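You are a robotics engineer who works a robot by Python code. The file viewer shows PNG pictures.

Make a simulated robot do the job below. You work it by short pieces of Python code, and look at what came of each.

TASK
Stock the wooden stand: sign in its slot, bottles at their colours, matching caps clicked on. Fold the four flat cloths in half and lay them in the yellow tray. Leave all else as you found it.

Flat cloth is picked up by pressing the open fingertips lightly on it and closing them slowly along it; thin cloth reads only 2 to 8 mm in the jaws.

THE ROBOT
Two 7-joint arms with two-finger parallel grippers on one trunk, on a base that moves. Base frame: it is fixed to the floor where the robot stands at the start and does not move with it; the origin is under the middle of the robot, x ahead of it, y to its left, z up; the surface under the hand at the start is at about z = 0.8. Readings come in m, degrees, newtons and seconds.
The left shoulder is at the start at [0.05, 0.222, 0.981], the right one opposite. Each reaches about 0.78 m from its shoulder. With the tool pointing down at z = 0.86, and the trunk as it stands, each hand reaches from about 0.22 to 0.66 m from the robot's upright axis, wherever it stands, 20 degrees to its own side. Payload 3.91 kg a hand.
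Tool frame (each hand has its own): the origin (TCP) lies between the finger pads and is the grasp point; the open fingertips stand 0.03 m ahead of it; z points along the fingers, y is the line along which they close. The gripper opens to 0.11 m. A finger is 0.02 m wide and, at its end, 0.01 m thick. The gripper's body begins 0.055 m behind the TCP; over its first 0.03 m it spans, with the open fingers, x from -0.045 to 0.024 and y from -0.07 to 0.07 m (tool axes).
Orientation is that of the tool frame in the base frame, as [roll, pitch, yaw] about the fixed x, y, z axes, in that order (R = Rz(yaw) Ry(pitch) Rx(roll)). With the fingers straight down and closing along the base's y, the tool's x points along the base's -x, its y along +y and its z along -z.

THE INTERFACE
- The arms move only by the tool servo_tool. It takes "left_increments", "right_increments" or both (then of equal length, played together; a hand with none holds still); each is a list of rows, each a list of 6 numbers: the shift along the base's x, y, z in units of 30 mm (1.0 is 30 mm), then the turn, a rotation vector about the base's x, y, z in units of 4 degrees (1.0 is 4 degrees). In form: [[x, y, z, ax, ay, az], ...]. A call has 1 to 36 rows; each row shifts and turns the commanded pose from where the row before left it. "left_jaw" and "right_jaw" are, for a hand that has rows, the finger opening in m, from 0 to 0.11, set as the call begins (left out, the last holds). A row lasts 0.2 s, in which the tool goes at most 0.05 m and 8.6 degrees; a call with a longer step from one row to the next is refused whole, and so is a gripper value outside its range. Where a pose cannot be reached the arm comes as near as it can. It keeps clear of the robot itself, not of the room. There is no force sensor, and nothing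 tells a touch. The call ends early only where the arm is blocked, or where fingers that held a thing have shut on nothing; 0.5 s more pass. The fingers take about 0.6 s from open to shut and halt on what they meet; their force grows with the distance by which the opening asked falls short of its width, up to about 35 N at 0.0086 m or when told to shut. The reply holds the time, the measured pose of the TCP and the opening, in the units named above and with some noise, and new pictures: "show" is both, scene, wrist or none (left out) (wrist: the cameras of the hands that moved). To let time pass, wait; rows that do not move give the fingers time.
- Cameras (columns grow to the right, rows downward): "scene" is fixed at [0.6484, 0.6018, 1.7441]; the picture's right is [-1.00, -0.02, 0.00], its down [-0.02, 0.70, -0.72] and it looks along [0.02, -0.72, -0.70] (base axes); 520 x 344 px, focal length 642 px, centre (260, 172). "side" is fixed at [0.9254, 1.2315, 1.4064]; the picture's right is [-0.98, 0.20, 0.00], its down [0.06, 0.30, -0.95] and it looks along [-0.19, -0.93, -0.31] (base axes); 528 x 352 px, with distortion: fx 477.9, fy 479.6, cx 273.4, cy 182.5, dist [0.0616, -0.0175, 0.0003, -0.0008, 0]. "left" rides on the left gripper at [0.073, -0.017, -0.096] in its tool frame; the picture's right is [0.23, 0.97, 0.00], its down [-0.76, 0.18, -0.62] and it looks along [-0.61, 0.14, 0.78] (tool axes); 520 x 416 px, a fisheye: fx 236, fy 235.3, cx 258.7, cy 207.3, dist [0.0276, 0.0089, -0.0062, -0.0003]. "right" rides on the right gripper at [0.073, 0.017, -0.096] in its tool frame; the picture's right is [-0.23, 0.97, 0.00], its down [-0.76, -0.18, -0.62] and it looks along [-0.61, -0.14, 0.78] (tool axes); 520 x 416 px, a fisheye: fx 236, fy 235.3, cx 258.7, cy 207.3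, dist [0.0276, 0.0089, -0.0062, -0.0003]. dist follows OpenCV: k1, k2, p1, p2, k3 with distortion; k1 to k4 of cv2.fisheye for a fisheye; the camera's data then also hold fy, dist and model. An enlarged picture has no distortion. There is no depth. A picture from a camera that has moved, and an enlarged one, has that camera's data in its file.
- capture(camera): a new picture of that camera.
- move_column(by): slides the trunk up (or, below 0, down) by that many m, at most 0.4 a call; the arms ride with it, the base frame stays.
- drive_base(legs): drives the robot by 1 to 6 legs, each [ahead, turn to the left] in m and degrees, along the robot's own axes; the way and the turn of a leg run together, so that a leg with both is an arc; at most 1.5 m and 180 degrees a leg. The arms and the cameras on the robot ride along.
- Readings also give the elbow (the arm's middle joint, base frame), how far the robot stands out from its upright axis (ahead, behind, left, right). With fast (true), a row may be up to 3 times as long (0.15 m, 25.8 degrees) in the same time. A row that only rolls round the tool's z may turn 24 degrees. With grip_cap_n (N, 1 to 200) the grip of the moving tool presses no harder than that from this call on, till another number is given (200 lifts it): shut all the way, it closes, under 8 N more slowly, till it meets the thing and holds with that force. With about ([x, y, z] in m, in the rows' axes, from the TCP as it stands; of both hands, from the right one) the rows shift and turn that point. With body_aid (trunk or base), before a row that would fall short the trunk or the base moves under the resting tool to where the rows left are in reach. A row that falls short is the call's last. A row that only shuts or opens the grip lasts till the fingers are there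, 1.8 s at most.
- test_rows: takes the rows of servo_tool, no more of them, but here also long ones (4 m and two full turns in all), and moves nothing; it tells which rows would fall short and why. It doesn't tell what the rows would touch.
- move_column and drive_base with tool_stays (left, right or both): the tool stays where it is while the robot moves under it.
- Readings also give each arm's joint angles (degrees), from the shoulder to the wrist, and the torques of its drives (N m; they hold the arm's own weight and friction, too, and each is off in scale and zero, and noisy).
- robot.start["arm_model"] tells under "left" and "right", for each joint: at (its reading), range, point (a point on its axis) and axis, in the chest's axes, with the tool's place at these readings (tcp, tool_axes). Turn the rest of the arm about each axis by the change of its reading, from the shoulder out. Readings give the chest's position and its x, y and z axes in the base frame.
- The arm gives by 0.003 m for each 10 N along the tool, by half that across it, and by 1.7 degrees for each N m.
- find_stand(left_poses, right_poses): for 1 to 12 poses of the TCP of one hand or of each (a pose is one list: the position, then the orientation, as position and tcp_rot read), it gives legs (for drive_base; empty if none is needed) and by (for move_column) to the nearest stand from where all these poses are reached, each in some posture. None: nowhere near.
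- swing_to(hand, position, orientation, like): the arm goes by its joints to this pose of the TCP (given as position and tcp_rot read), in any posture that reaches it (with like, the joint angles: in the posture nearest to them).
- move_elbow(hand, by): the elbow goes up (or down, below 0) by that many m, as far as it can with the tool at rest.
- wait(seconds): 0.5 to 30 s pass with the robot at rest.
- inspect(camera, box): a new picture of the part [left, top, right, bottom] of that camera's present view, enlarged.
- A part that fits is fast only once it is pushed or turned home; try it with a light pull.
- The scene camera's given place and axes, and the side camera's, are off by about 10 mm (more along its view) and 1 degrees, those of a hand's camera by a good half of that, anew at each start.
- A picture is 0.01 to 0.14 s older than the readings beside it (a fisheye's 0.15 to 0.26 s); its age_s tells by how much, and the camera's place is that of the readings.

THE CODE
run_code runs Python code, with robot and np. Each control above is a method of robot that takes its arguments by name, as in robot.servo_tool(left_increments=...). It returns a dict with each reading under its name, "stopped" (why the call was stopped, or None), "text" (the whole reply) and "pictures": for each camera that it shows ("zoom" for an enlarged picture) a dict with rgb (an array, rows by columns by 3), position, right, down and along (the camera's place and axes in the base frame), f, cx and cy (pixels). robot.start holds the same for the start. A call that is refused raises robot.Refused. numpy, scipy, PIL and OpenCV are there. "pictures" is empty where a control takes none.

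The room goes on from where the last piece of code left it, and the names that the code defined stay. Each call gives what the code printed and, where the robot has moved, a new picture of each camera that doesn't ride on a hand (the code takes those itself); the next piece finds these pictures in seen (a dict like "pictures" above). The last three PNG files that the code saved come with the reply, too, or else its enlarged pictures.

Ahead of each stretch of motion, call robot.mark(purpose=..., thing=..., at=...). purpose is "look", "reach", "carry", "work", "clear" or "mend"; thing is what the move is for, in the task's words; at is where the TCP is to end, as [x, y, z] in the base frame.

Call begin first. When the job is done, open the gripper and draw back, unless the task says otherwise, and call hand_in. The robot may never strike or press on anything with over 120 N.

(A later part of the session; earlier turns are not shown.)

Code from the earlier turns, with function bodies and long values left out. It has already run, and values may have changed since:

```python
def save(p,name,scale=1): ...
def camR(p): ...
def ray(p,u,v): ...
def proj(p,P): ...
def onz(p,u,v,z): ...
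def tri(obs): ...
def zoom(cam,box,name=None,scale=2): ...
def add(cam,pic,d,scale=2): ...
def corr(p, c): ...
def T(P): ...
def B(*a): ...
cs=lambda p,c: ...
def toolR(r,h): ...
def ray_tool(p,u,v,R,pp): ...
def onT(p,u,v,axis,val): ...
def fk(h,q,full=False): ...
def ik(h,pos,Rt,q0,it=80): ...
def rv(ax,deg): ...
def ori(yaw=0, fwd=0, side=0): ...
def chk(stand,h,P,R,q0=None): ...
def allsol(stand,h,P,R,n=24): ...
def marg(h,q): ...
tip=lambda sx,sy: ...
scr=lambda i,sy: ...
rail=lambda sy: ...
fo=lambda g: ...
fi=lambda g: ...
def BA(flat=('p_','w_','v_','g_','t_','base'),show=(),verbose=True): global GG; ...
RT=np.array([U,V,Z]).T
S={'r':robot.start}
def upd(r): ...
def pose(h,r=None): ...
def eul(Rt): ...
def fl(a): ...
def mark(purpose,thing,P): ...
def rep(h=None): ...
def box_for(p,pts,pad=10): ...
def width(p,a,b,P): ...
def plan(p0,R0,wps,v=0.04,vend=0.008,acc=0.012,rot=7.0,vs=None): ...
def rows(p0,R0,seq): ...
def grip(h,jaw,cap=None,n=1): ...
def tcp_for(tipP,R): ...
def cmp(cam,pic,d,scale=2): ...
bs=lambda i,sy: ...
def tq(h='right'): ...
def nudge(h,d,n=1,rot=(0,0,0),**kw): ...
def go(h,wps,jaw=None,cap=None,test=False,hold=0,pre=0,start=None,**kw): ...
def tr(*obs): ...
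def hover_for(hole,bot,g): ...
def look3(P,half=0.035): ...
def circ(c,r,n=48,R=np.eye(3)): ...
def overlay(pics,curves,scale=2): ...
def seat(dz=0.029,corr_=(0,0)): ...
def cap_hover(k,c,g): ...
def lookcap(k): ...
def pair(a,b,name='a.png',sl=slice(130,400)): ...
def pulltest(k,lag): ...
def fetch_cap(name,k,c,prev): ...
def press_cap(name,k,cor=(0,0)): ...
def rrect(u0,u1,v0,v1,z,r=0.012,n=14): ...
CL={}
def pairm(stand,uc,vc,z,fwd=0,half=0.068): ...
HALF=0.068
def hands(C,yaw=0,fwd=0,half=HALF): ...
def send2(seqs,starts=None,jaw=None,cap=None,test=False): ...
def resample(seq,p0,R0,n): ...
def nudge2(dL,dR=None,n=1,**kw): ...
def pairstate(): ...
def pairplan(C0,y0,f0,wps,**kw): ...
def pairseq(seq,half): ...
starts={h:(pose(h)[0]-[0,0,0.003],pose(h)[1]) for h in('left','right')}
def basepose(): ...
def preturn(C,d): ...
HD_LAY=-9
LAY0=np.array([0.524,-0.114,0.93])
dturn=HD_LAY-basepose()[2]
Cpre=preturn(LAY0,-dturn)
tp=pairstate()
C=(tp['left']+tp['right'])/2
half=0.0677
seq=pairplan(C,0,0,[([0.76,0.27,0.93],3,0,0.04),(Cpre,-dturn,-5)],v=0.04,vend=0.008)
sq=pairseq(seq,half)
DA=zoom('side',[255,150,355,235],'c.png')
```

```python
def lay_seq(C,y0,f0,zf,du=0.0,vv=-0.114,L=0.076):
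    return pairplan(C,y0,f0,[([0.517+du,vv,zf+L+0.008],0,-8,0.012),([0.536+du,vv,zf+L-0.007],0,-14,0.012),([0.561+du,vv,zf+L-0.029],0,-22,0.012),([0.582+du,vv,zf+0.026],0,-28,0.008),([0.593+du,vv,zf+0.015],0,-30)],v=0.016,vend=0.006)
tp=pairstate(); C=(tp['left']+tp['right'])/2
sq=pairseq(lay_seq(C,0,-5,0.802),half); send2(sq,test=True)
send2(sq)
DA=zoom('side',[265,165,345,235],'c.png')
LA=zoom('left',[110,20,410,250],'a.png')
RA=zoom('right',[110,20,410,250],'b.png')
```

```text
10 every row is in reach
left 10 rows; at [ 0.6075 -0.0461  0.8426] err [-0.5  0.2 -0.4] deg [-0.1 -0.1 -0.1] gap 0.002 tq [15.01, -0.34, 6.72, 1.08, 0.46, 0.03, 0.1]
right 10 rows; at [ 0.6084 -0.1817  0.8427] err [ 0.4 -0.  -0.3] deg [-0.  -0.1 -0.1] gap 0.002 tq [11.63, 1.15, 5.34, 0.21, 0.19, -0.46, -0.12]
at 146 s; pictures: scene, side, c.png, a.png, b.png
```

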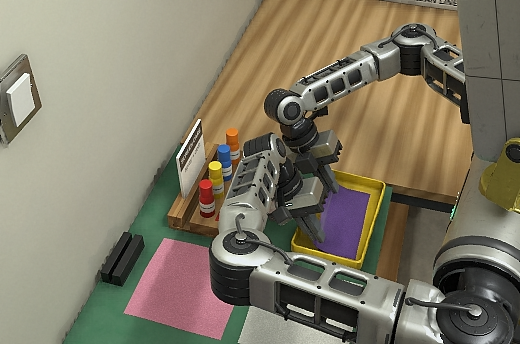

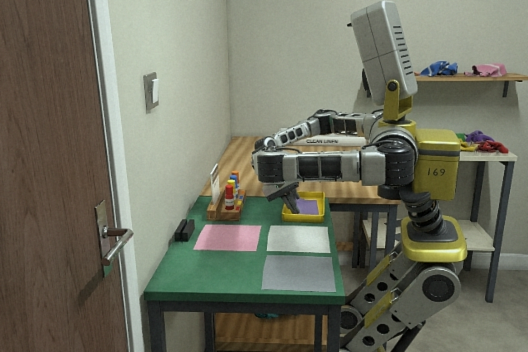

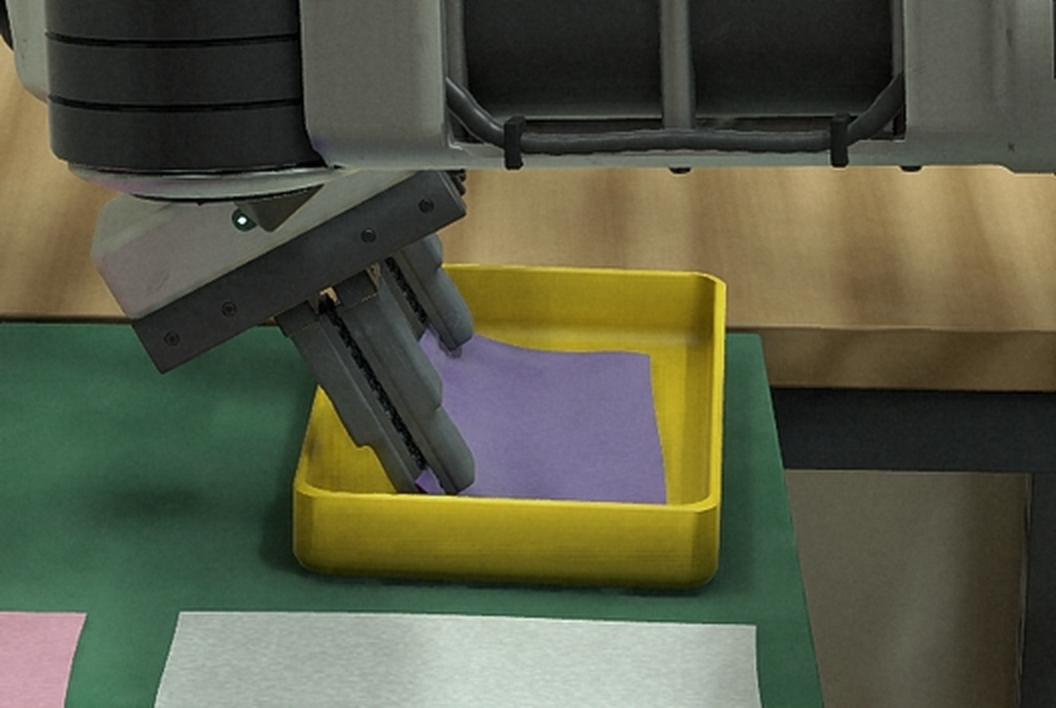

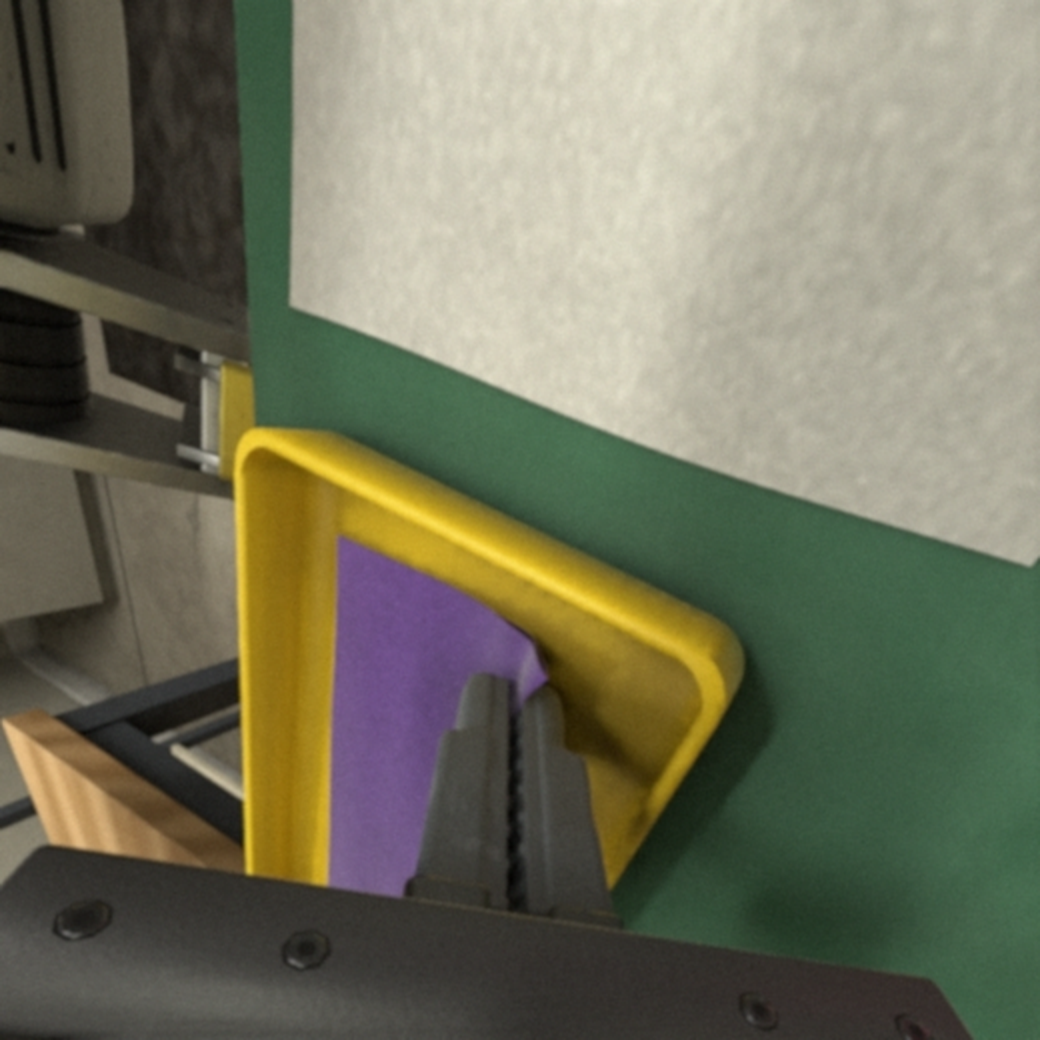

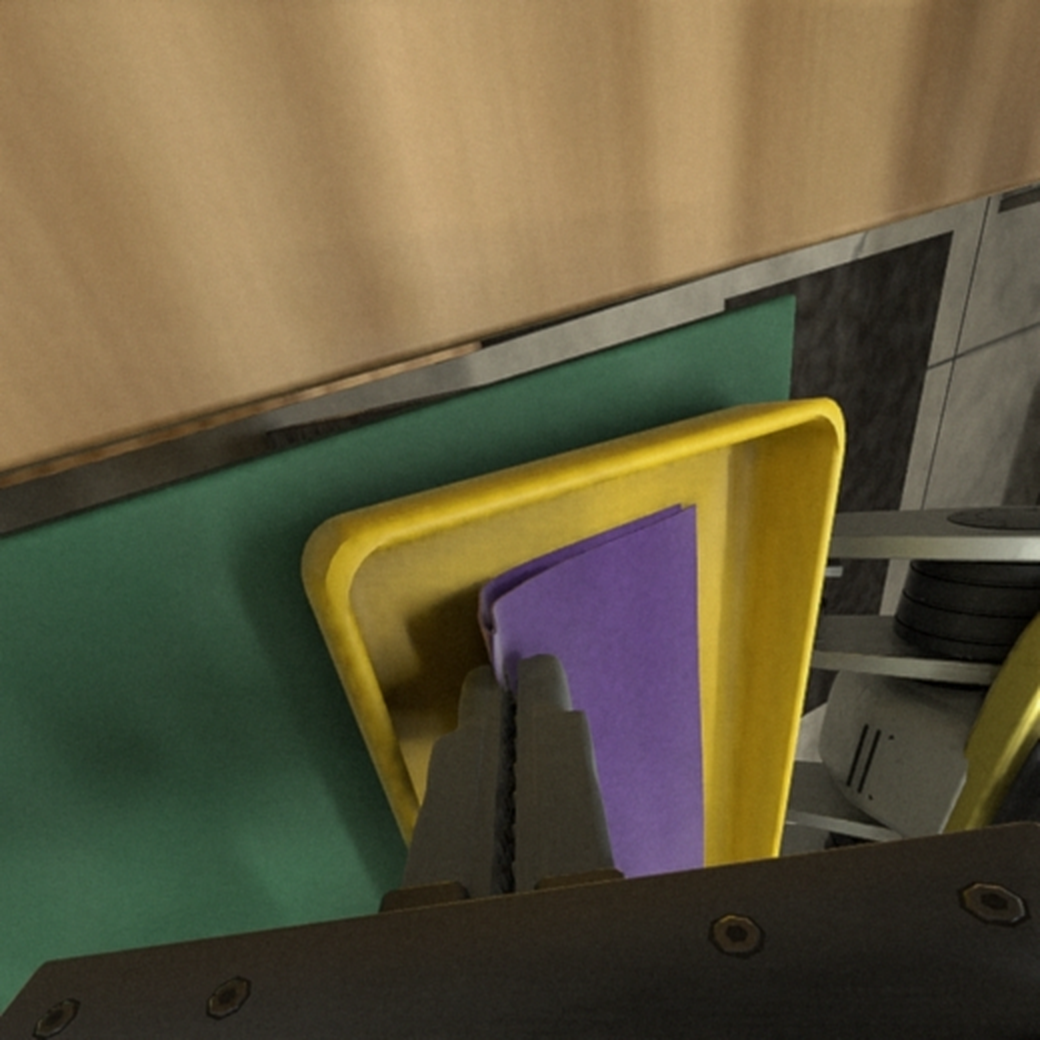

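```python
def release(name):
    tp=pairstate(); C=(tp['left']+tp['right'])/2
    mark('clear',name+' cloth',C+[0.03,0,0.075])
    sq=pairseq([(C,rv([0,1,0],30))]+pairplan(C,0,-30,[(C+[0.015,0,0.02],0,-30,0.01),(C+[0.022,0,0.05],0,-25)],v=0.015,vend=0.012,vs=0.004),half)
    send2(sq,jaw=0.019)
release('purple')
SA=zoom('scene',[280,160,400,275],'c.png')
LA=zoom('left',[110,20,410,250],'a.png')
RA=zoom('right',[110,20,410,250],'b.png')
```

```text
left 6 rows; at [ 0.6286 -0.0466  0.894 ] err [ 0.9 -0.4  0.2] deg [0.3 0.3 0.4] gap 0.019 tq [14.45, -0.9, 6.88, -0.37, 0.39, 0.01, 0.07]
right 6 rows; at [ 0.6278 -0.1819  0.8941] err [ 0.1 -0.3  0.3] deg [ 0.1  0.2 -0.1] gap 0.019 tq [11.92, -0.08, 5.6, -1.17, 0.19, -0.34, -0.21]
at 148 s; pictures: scene, side, c.png, a.png, b.png
```

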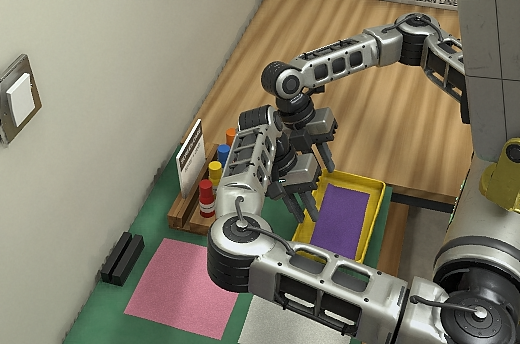

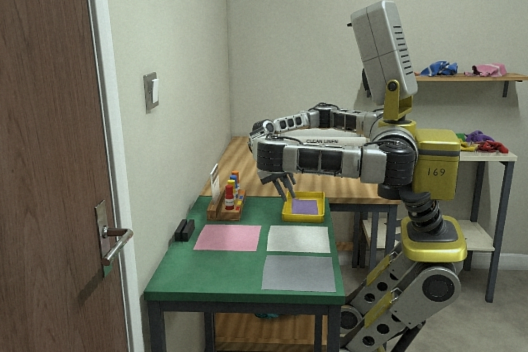

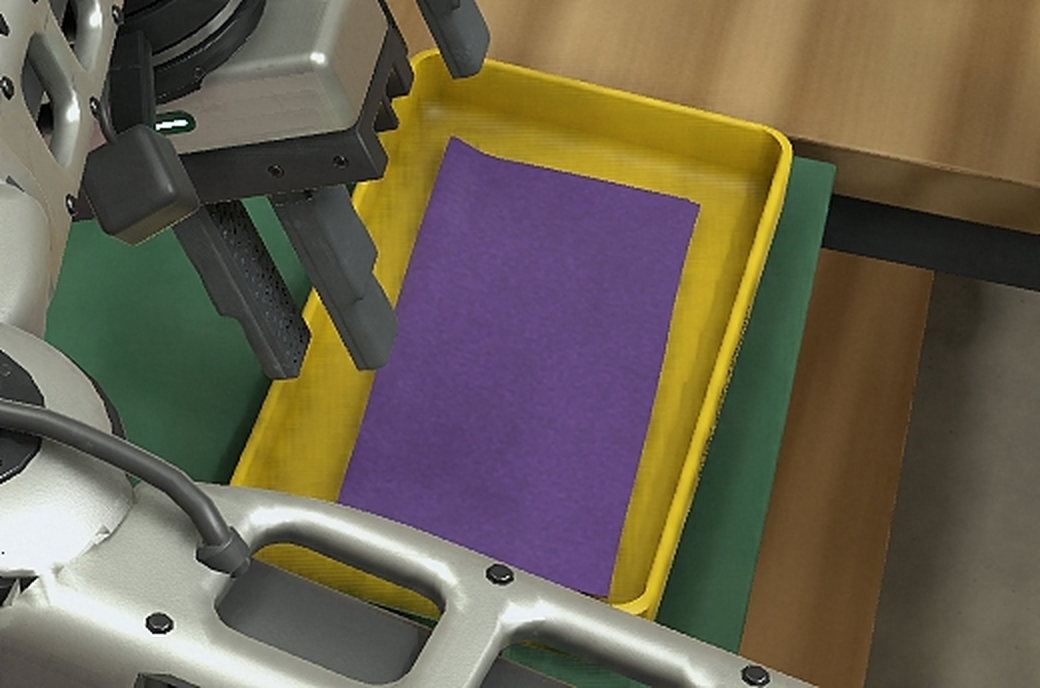

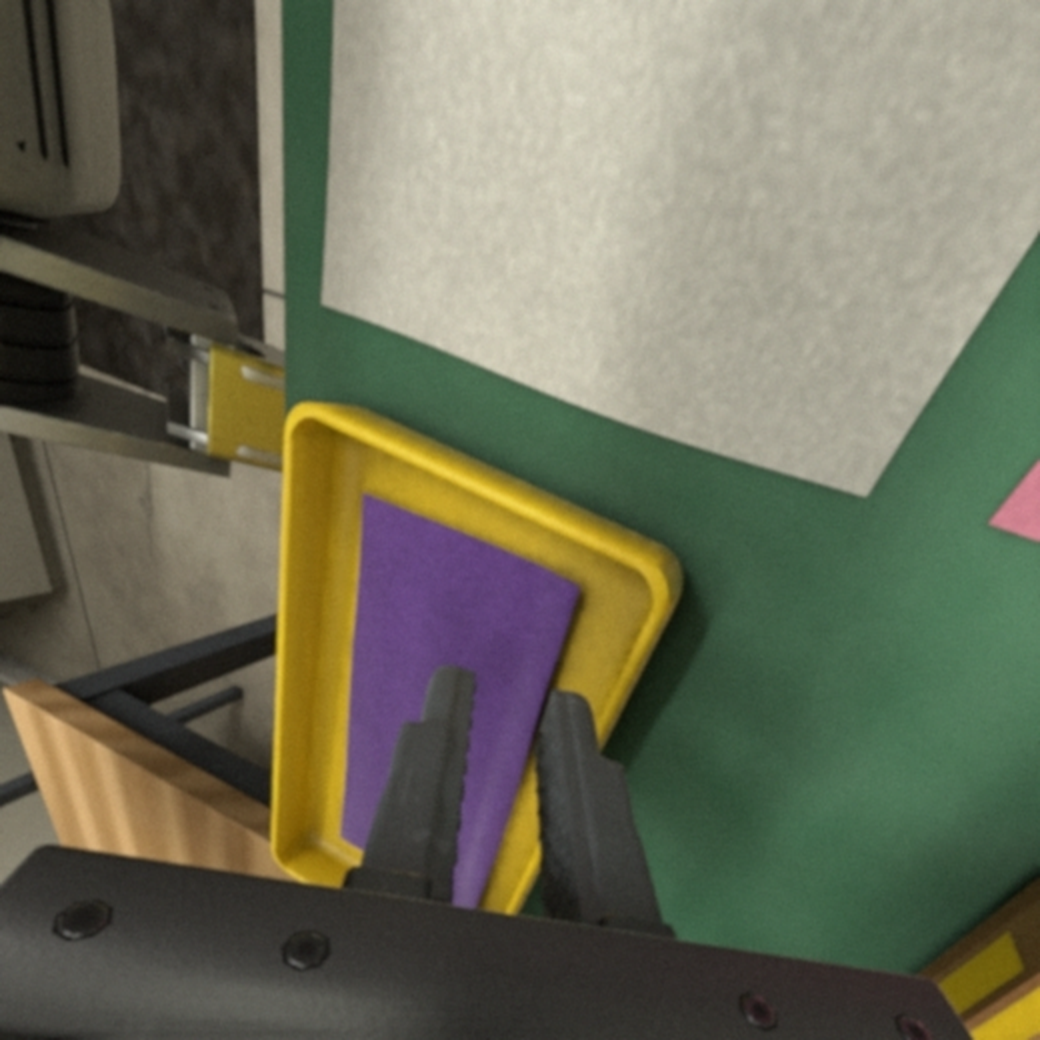

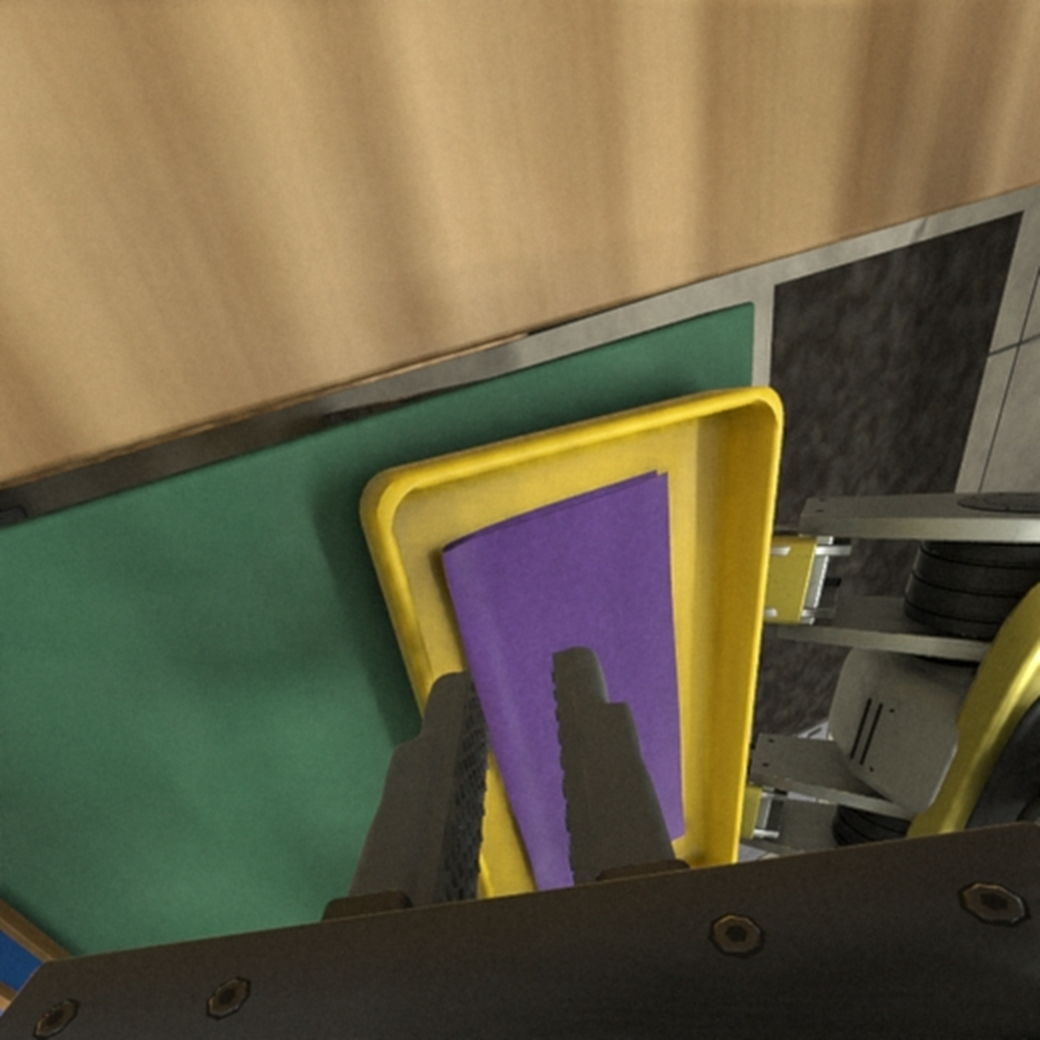

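```python
print('fold corner',tr(('scene',SA,(452,138)),('right',RA,(443,548))),'free corner',tr(('scene',SA,(699,204)),('right',RA,(666,474)),('left',LA,(341,836))))
pl_=cs(LA,'left'); a,b_=T(onz(pl_,321/2,304/2,0.8003)),T(onz(pl_,866/2,496/2,0.8003)); print('white right edge',a,b_,(a+b_)/2, 'model',(CL['w'][0]+CL['w'][3])/2)
def pinch(name,k,f0,y0=0,du=-0.001,via=None):
    c=CL[k].mean(0)+[du,0,0]; tp=pairstate(); C=(tp['left']+tp['right'])/2
    wps=(via or [])+[([c[0],c[1],0.865],-0.8,0,0.03),([c[0],c[1],0.812],-0.8,0,0.005),([c[0],c[1],0.798],-0.8,0)]
    sq=pairseq(pairplan(C,y0,f0,wps,v=0.04,vend=0.003,acc=0.01),HALF)
    t=robot.test_rows(**{h+'_increments':rows(*pose(h),s) for h,s in sq.items()})['text']; print(t); assert 'every row is in reach' in t
    mark('reach',name+' cloth',[c[0],c[1],0.831])
    r=send2(sq,jaw=0.042); assert not r['stopped']
    S['lag']={h:pose(h)[0][2]-0.828 for h in('left','right')}; print(S['lag'])
    assert all(0.001<v<0.006 for v in S['lag'].values())
    mark('work',name+' cloth',[c[0],c[1],0.831])
    return nudge2([0,0,0],n=1,left_jaw=0.0,right_jaw=0.0,grip_cap_n=7)
r=pinch('white','w',-25)
LA=zoom('left',[160,60,360,230],'a.png',1)
RA=zoom('right',[160,60,360,230],'b.png',1)
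DA=zoom('side',[250,195,350,275],'c.png')
```

```text
fold corner (array([ 0.6084, -0.2062,  0.8093]), [np.float64(0.9), np.float64(0.9)]) free corner (array([ 0.5221, -0.2031,  0.805 ]), [np.float64(0.7), np.float64(0.6), np.float64(0.8)])
white right edge [0.4968 0.0223 0.8003] [0.6751 0.02   0.8003] [0.586  0.0211 0.8003] model [0.5866 0.023  0.7994]
every row is in reach
left 13 rows; at [0.587  0.1806 0.8311] err [-0.5 -0.1  3.1] deg [ 0.1 -0.2 -0.4] gap 0.042 tq [7.28, -1.13, 3.64, 0.51, -0.01, 0.45, 0.06]
right 13 rows; at [0.586  0.0448 0.8311] err [0.4 0.1 3.1] deg [-0.2  0.   0.3] gap 0.042 tq [7.55, -0.49, 3.12, -0.66, -0.2, 0.42, -0.23]
{'left': np.float64(0.0030999999999999917), 'right': np.float64(0.0030999999999999917)}
left torques [8.11, -0.98, 3.96, 0.12, -0.29, 0.14, 0.0] pos [0.5869 0.1802 0.8311] gap 0.002 chest [0.2834, 0.0001, 1.0791]
right torques [8.37, 0.62, 3.13, -1.2, -0.52, 0.09, -0.12] pos [0.5855 0.0454 0.8311] gap 0.0018 chest [0.2834, 0.0001, 1.0791]
at 155 s; pictures: scene, side, a.png, b.png, c.png
```

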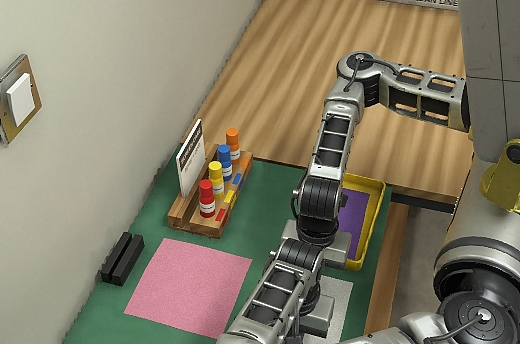

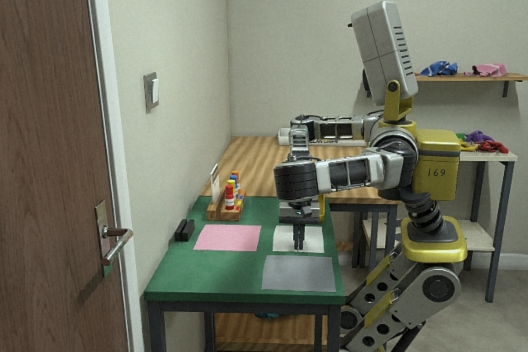

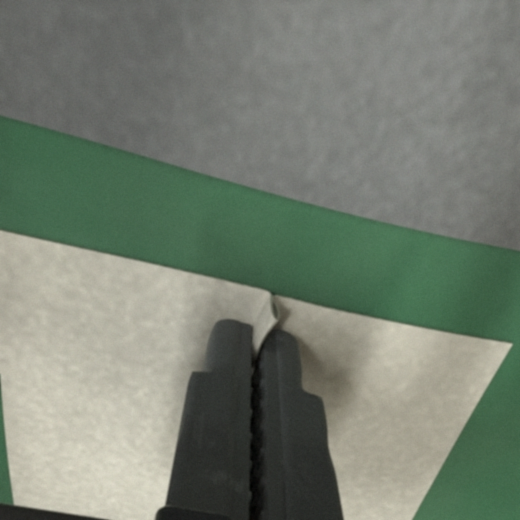

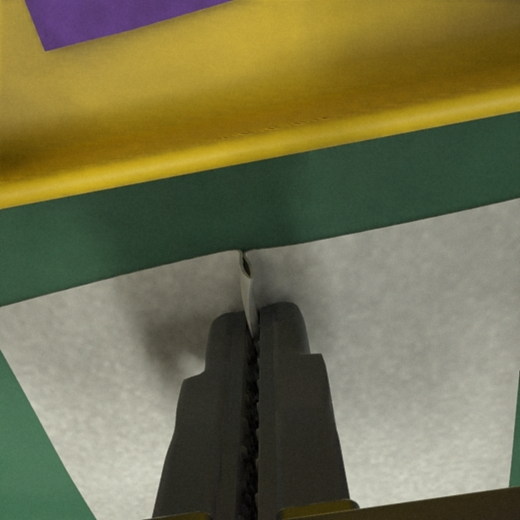

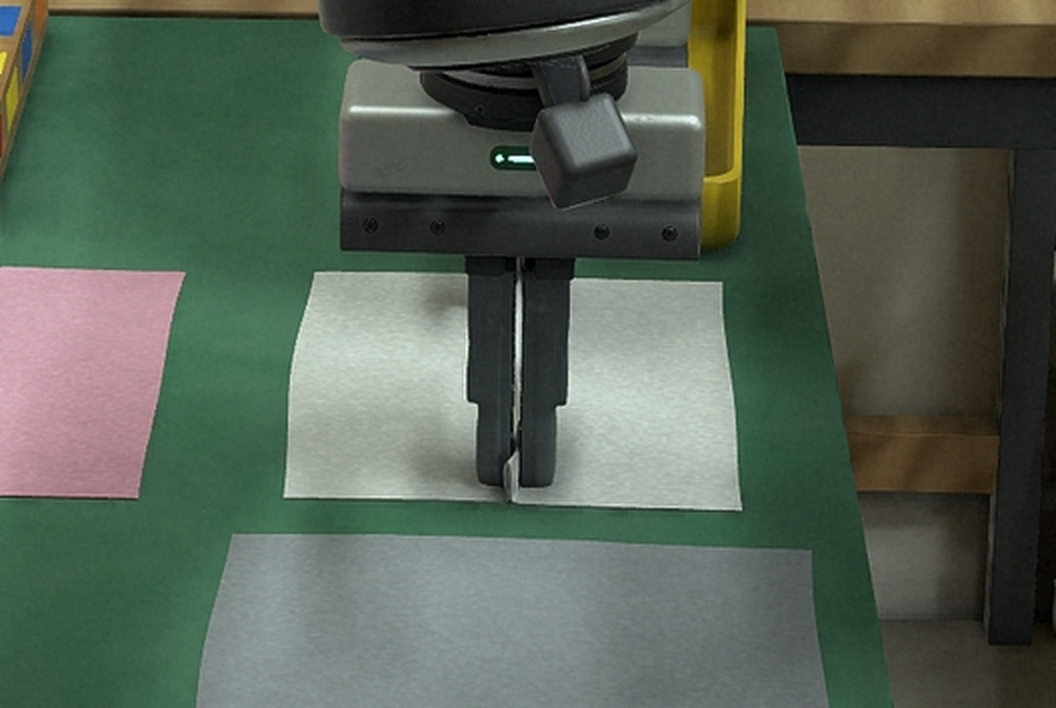

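```python
def lift_carry(name,Cend,yend,fend=-5,ztop=0.932,via=None):
    global half
    tp=pairstate(); C=(tp['left']+tp['right'])/2; d=tp['left']-tp['right']; half=np.linalg.norm(d)/2-0.0002; y0=np.degrees(np.arctan2(-d[0],d[1]))
    starts={h:(pose(h)[0]-[0,0,S['lag'][h]],pose(h)[1]) for h in('left','right')}
    wps=[([C[0],C[1],ztop],y0,0,0.025)]+(via or [])+[([Cend[0],Cend[1],ztop],yend,fend)]
    s1=pairplan(C,y0,0,wps,v=0.035,vend=0.008,vs=0.003,acc=0.006)
    sq=pairseq(s1,half)
    t=robot.test_rows(**{h+'_increments':rows(*starts[h],s) for h,s in sq.items()})['text']; print(t); assert 'every row is in reach' in t
    mark('carry',name+' cloth',[0.61,-0.114,0.85])
    return send2(sq,starts=starts,cap=15)
def lookhang():
    DA=zoom('side',[255,150,355,235],'c.png'); LA=zoom('left',[160,60,360,230],'a.png',1); RA=zoom('right',[160,60,360,230],'b.png',1)
r=lift_carry('white',[0.526,-0.114],0); lookhang()
```

```text
every row is in reach
left 17 rows; at [ 0.5289 -0.0467  0.9618] err [ 0.3  0.1 -0.1] deg [-0.1 -0.   0.1] gap 0.002 tq [11.24, 0.95, 6.48, -1.99, 0.03, 0.1, 0.11]
right 17 rows; at [ 0.5287 -0.1817  0.9616] err [ 0.1 -0.5 -0.3] deg [-0.3 -0.   0.3] gap 0.002 tq [8.41, -0.35, 4.06, -1.91, -0.04, -0.13, -0.13]
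at 159 s; pictures: scene, side, c.png, a.png, b.png
```

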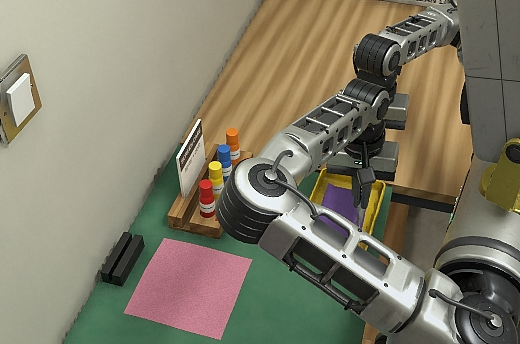

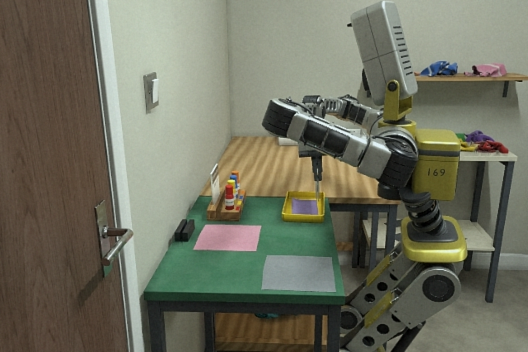

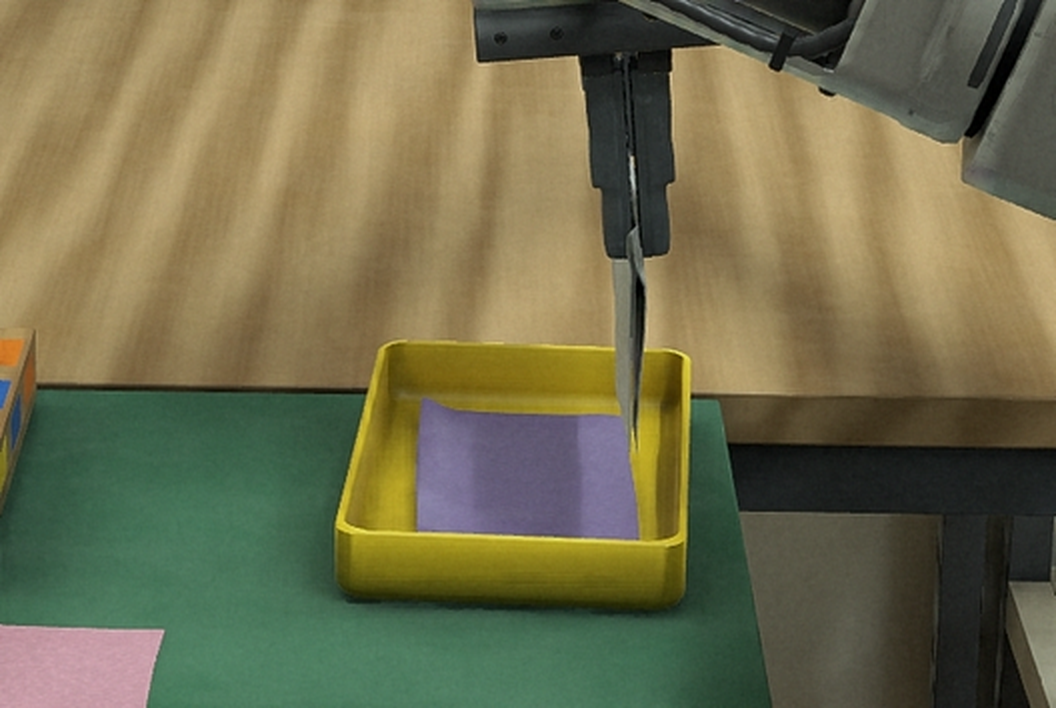

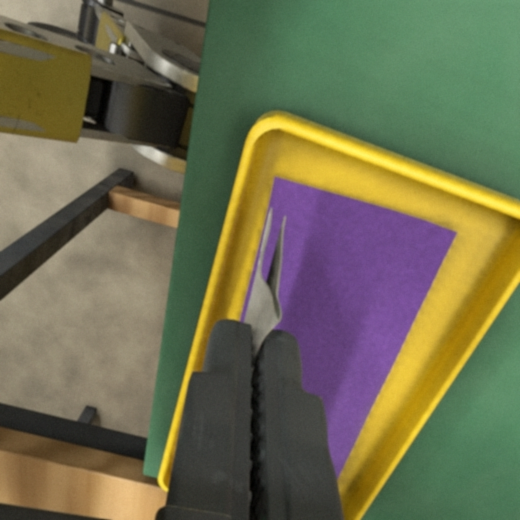

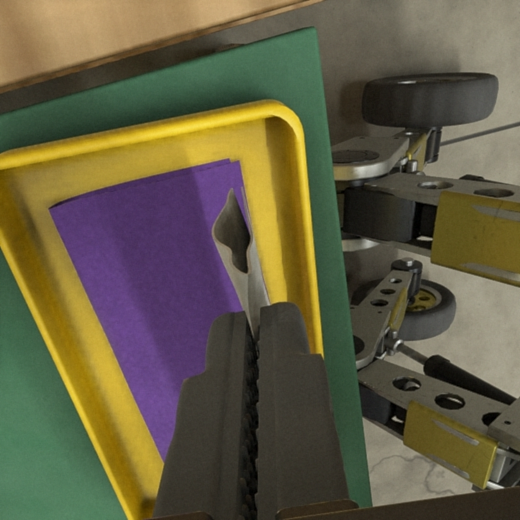

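```python
def lay(zf,du):
    tp=pairstate(); C=(tp['left']+tp['right'])/2; d=tp['left']-tp['right']; y0=np.degrees(np.arctan2(-d[0],d[1]))
    wp=[([0.517+du,-0.114,zf+0.084],0,-8,0.012),([0.536+du,-0.114,zf+0.069],0,-14,0.012),([0.561+du,-0.114,zf+0.047],0,-22,0.012),([0.581+du,-0.114,zf+0.028],0,-28,0.008),([0.592+du,-0.114,zf+0.018],0,-30)]
    sq=pairseq(pairplan(C,y0,-5,wp,v=0.016,vend=0.006),half)
    t=robot.test_rows(**{h+'_increments':rows(*pose(h),s) for h,s in sq.items()})['text']; assert 'every row is in reach' in t,t
    r=send2(sq); assert not r['stopped']
lay(0.8055,0.004)
RB1=zoom('right',[160,60,360,230],'b.png',1)
release('white')
SA=zoom('scene',[280,160,400,275],'c.png')
RA=zoom('right',[110,20,410,250],'a.png')
```

```text
left 10 rows; at [ 0.611  -0.0465  0.8494] err [ 0.   0.3 -0.1] deg [-0.2 -0.2  0. ] gap 0.002 tq [14.97, -0.14, 6.57, 0.31, 0.39, -0.05, 0.11]
right 10 rows; at [ 0.6112 -0.1816  0.8484] err [ 0.2 -0.4 -1.1] deg [ 0.   0.  -0.2] gap 0.002 tq [12.58, 1.02, 5.32, -0.5, 0.28, -0.41, -0.21]
left 6 rows; at [ 0.631  -0.0473  0.9003] err [ 0.2 -0.4  0.2] deg [0.2 0.2 0.1] gap 0.019 tq [15.57, -0.96, 6.51, -0.35, 0.3, -0.1, 0.04]
right 6 rows; at [ 0.6311 -0.1813  0.9007] err [ 0.3 -0.1  0.6] deg [-0.  -0.2 -0.2] gap 0.019 tq [12.37, 0.87, 5.61, -0.84, 0.19, -0.36, -0.16]
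at 163 s; pictures: scene, side, b.png, c.png, a.png
```

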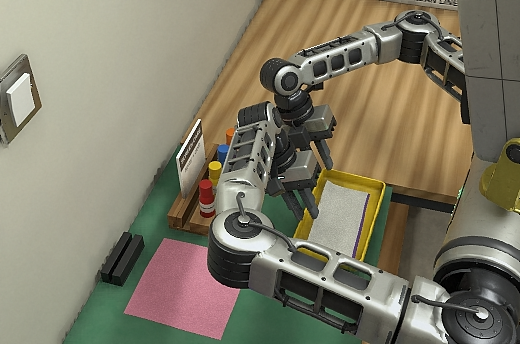

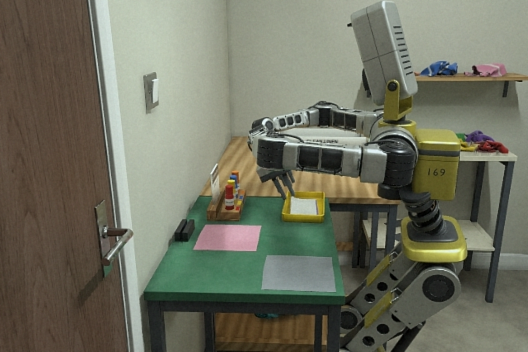

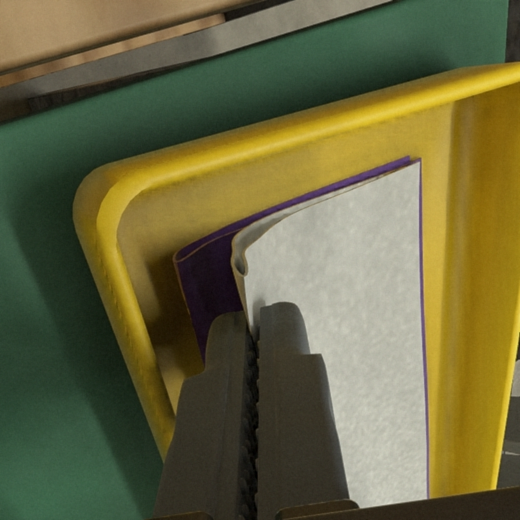

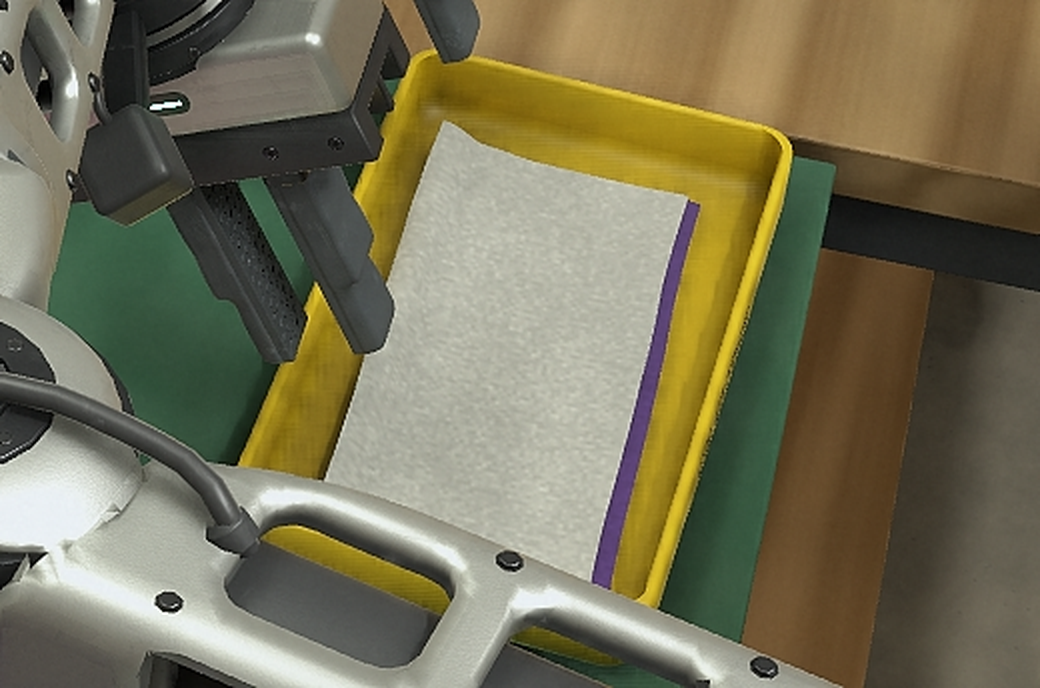

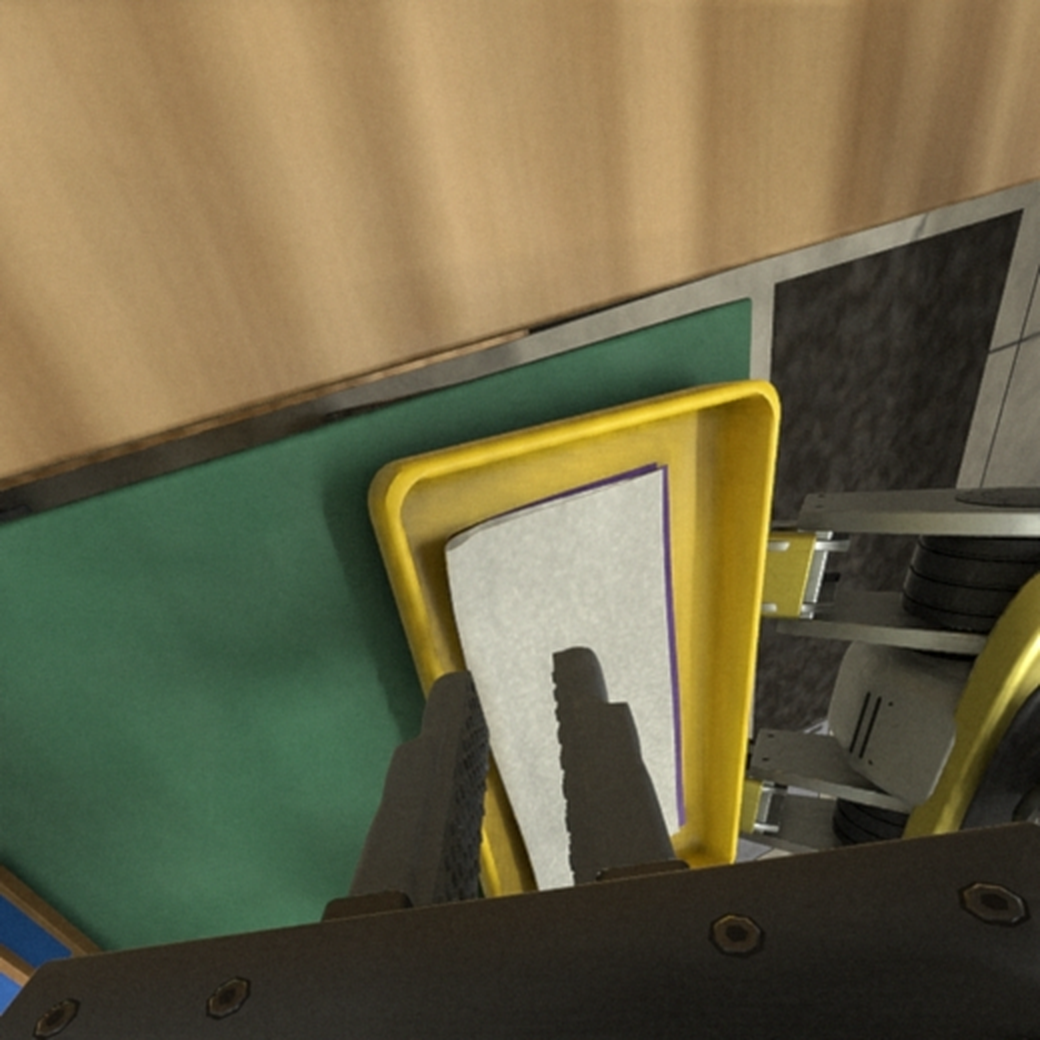

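```python
print('fold corner',tr(('scene',SA,(444,122)),('right',RA,(446,543))),'free corner',tr(('scene',SA,(688,196)),('right',RA,(662,470))))
r=pinch('pink','p',-25,du=-0.0015,via=[([0.68,0.108,0.88],-0.8,-3,0.06)])
LA=zoom('left',[160,60,360,230],'a.png',1)
RA=zoom('right',[160,60,360,230],'b.png',1)
SA=zoom('scene',[140,130,300,300],'c.png')
```

```text
fold corner (array([ 0.6115, -0.2067,  0.8159]), [np.float64(1.2), np.float64(1.2)]) free corner (array([ 0.5254, -0.203 ,  0.8075]), [np.float64(0.8), np.float64(0.8)])
every row is in reach
left 15 rows; at [0.7947 0.1802 0.831 ] err [-0.4  0.   3. ] deg [ 0.2 -0.   0.1] gap 0.042 tq [12.87, -0.57, 5.72, 0.5, -0.01, 0.38, 0.13]
right 15 rows; at [0.7929 0.0441 0.8311] err [-0.4 -0.1  3.1] deg [-0.1  0.   0.2] gap 0.042 tq [11.99, -0.26, 2.88, -0.72, -0.02, 0.03, -0.21]
{'left': np.float64(0.0030000000000000027), 'right': np.float64(0.0030999999999999917)}
left torques [12.73, 0.42, 4.96, -0.15, -0.29, -0.04, 0.07] pos [0.7949 0.1794 0.8311] gap 0.002 chest [0.2836, 0.0001, 1.082]
right torques [11.92, 1.06, 2.94, -0.72, -0.23, -0.23, -0.2] pos [0.793  0.0447 0.8311] gap 0.002 chest [0.2836, 0.0001, 1.082]
at 170 s; pictures: scene, side, a.png, b.png, c.png
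```

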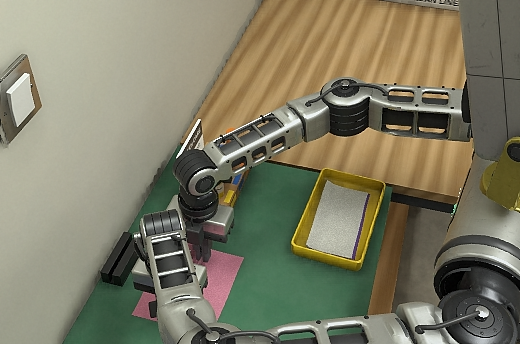

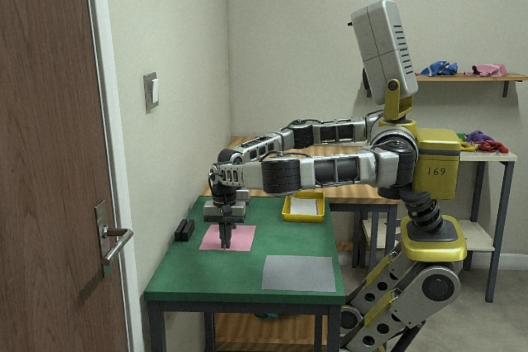

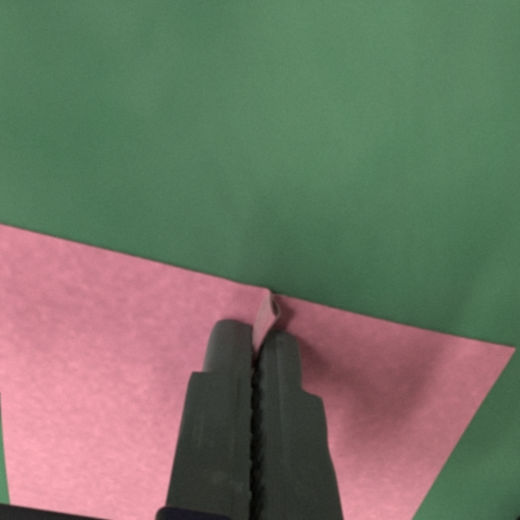

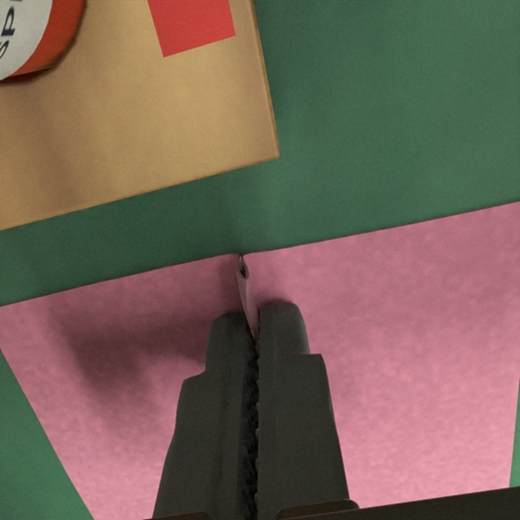

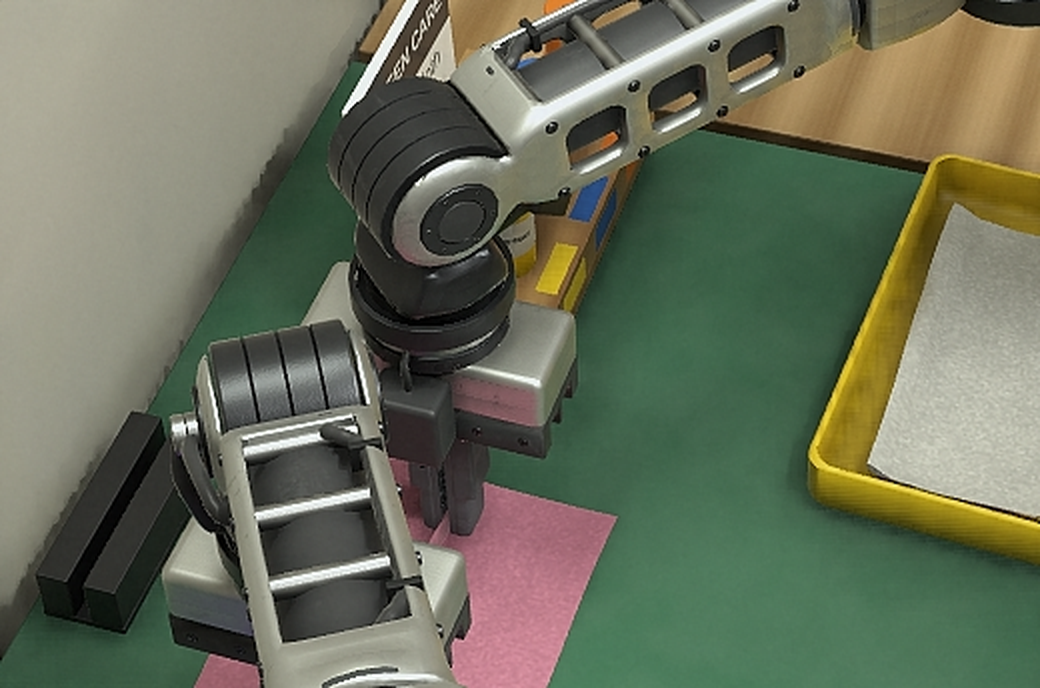

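```python
r=lift_carry('pink',[0.531,-0.114],0); lookhang()
```

```text
every row is in reach
left 20 rows; at [ 0.5338 -0.0464  0.9621] err [0.2 0.5 0.2] deg [-0.2  0.3 -0.1] gap 0.002 tq [11.53, 1.64, 6.89, -1.43, 0.07, 0.0, 0.06]
right 20 rows; at [ 0.533  -0.1815  0.962 ] err [-0.6 -0.3  0.1] deg [-0.1  0.1 -0.2] gap 0.002 tq [8.08, -0.45, 4.3, -2.08, 0.02, -0.1, -0.13]
at 175 s; pictures: scene, side, c.png, a.png, b.png
```

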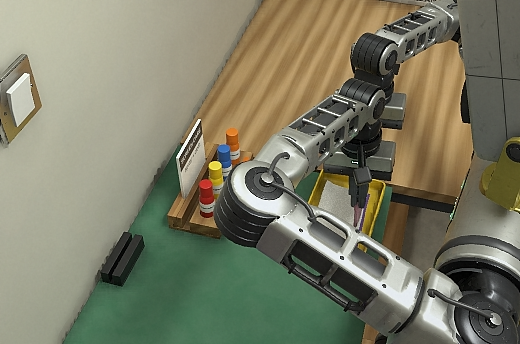

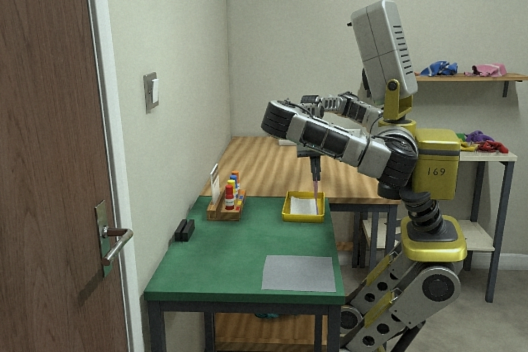

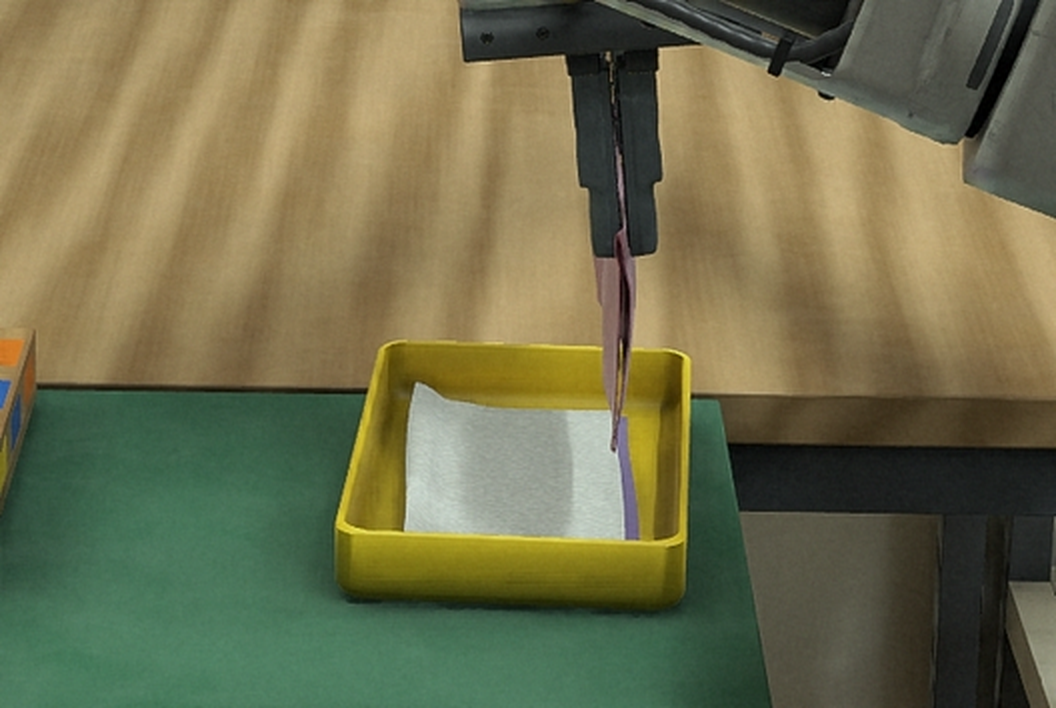

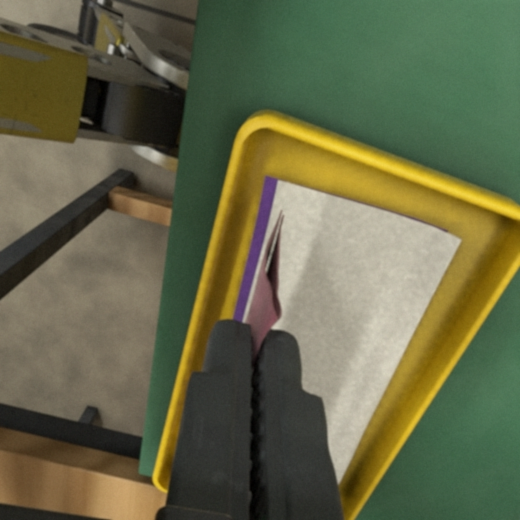

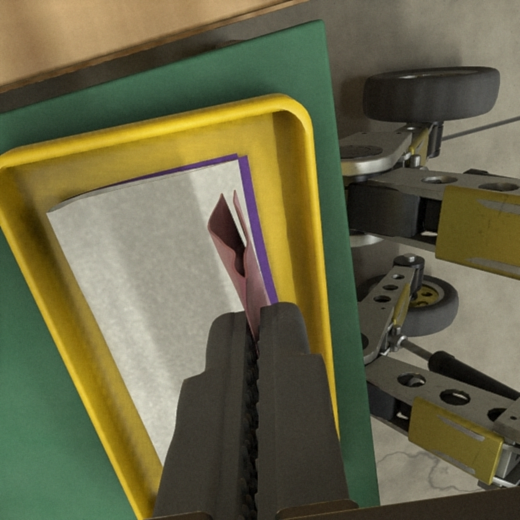

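```python
def lay(zf,du,zend):
    tp=pairstate(); C=(tp['left']+tp['right'])/2; d=tp['left']-tp['right']; y0=np.degrees(np.arctan2(-d[0],d[1]))
    wp=[([0.517+du,-0.114,zf+0.084],0,-8,0.012),([0.536+du,-0.114,zf+0.069],0,-14,0.012),([0.561+du,-0.114,zf+0.047],0,-22,0.012),([0.581+du,-0.114,zend+0.009],0,-28,0.008),([0.591+du,-0.114,zend],0,-30)]
    sq=pairseq(pairplan(C,y0,-5,wp,v=0.016,vend=0.006),half)
    t=robot.test_rows(**{h+'_increments':rows(*pose(h),s) for h,s in sq.items()})['text']; assert 'every row is in reach' in t,t
    r=send2(sq); assert not r['stopped']
lay(0.8085,0.009,0.8285)
release('pink')
SA=zoom('scene',[280,160,400,275],'c.png')
RA=zoom('right',[110,20,410,250],'a.png')
LA=zoom('left',[110,20,410,250],'b.png')
```

```text
left 10 rows; at [ 0.6147 -0.0465  0.8538] err [-0.3  0.3 -0.7] deg [ 0.5 -0.2 -0.1] gap 0.002 tq [15.07, -0.82, 6.31, 0.71, 0.41, 0.05, 0.06]
right 10 rows; at [ 0.6147 -0.1812  0.8542] err [-0.3 -0.  -0.3] deg [0.1 0.2 0.2] gap 0.002 tq [12.49, 0.63, 5.19, -0.29, 0.2, -0.23, -0.11]
left 6 rows; at [ 0.6347 -0.0462  0.9053] err [0.3 0.4 0.1] deg [-0.3  0.2 -0. ] gap 0.019 tq [15.17, -1.0, 6.97, -0.31, 0.49, -0.12, 0.05]
right 6 rows; at [ 0.6347 -0.1807  0.9057] err [0.3 0.1 0.5] deg [-0.3  0.1 -0.2] gap 0.019 tq [12.01, -0.16, 5.62, -1.51, 0.13, -0.22, -0.16]
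at 179 s; pictures: scene, side, c.png, a.png, b.png
```

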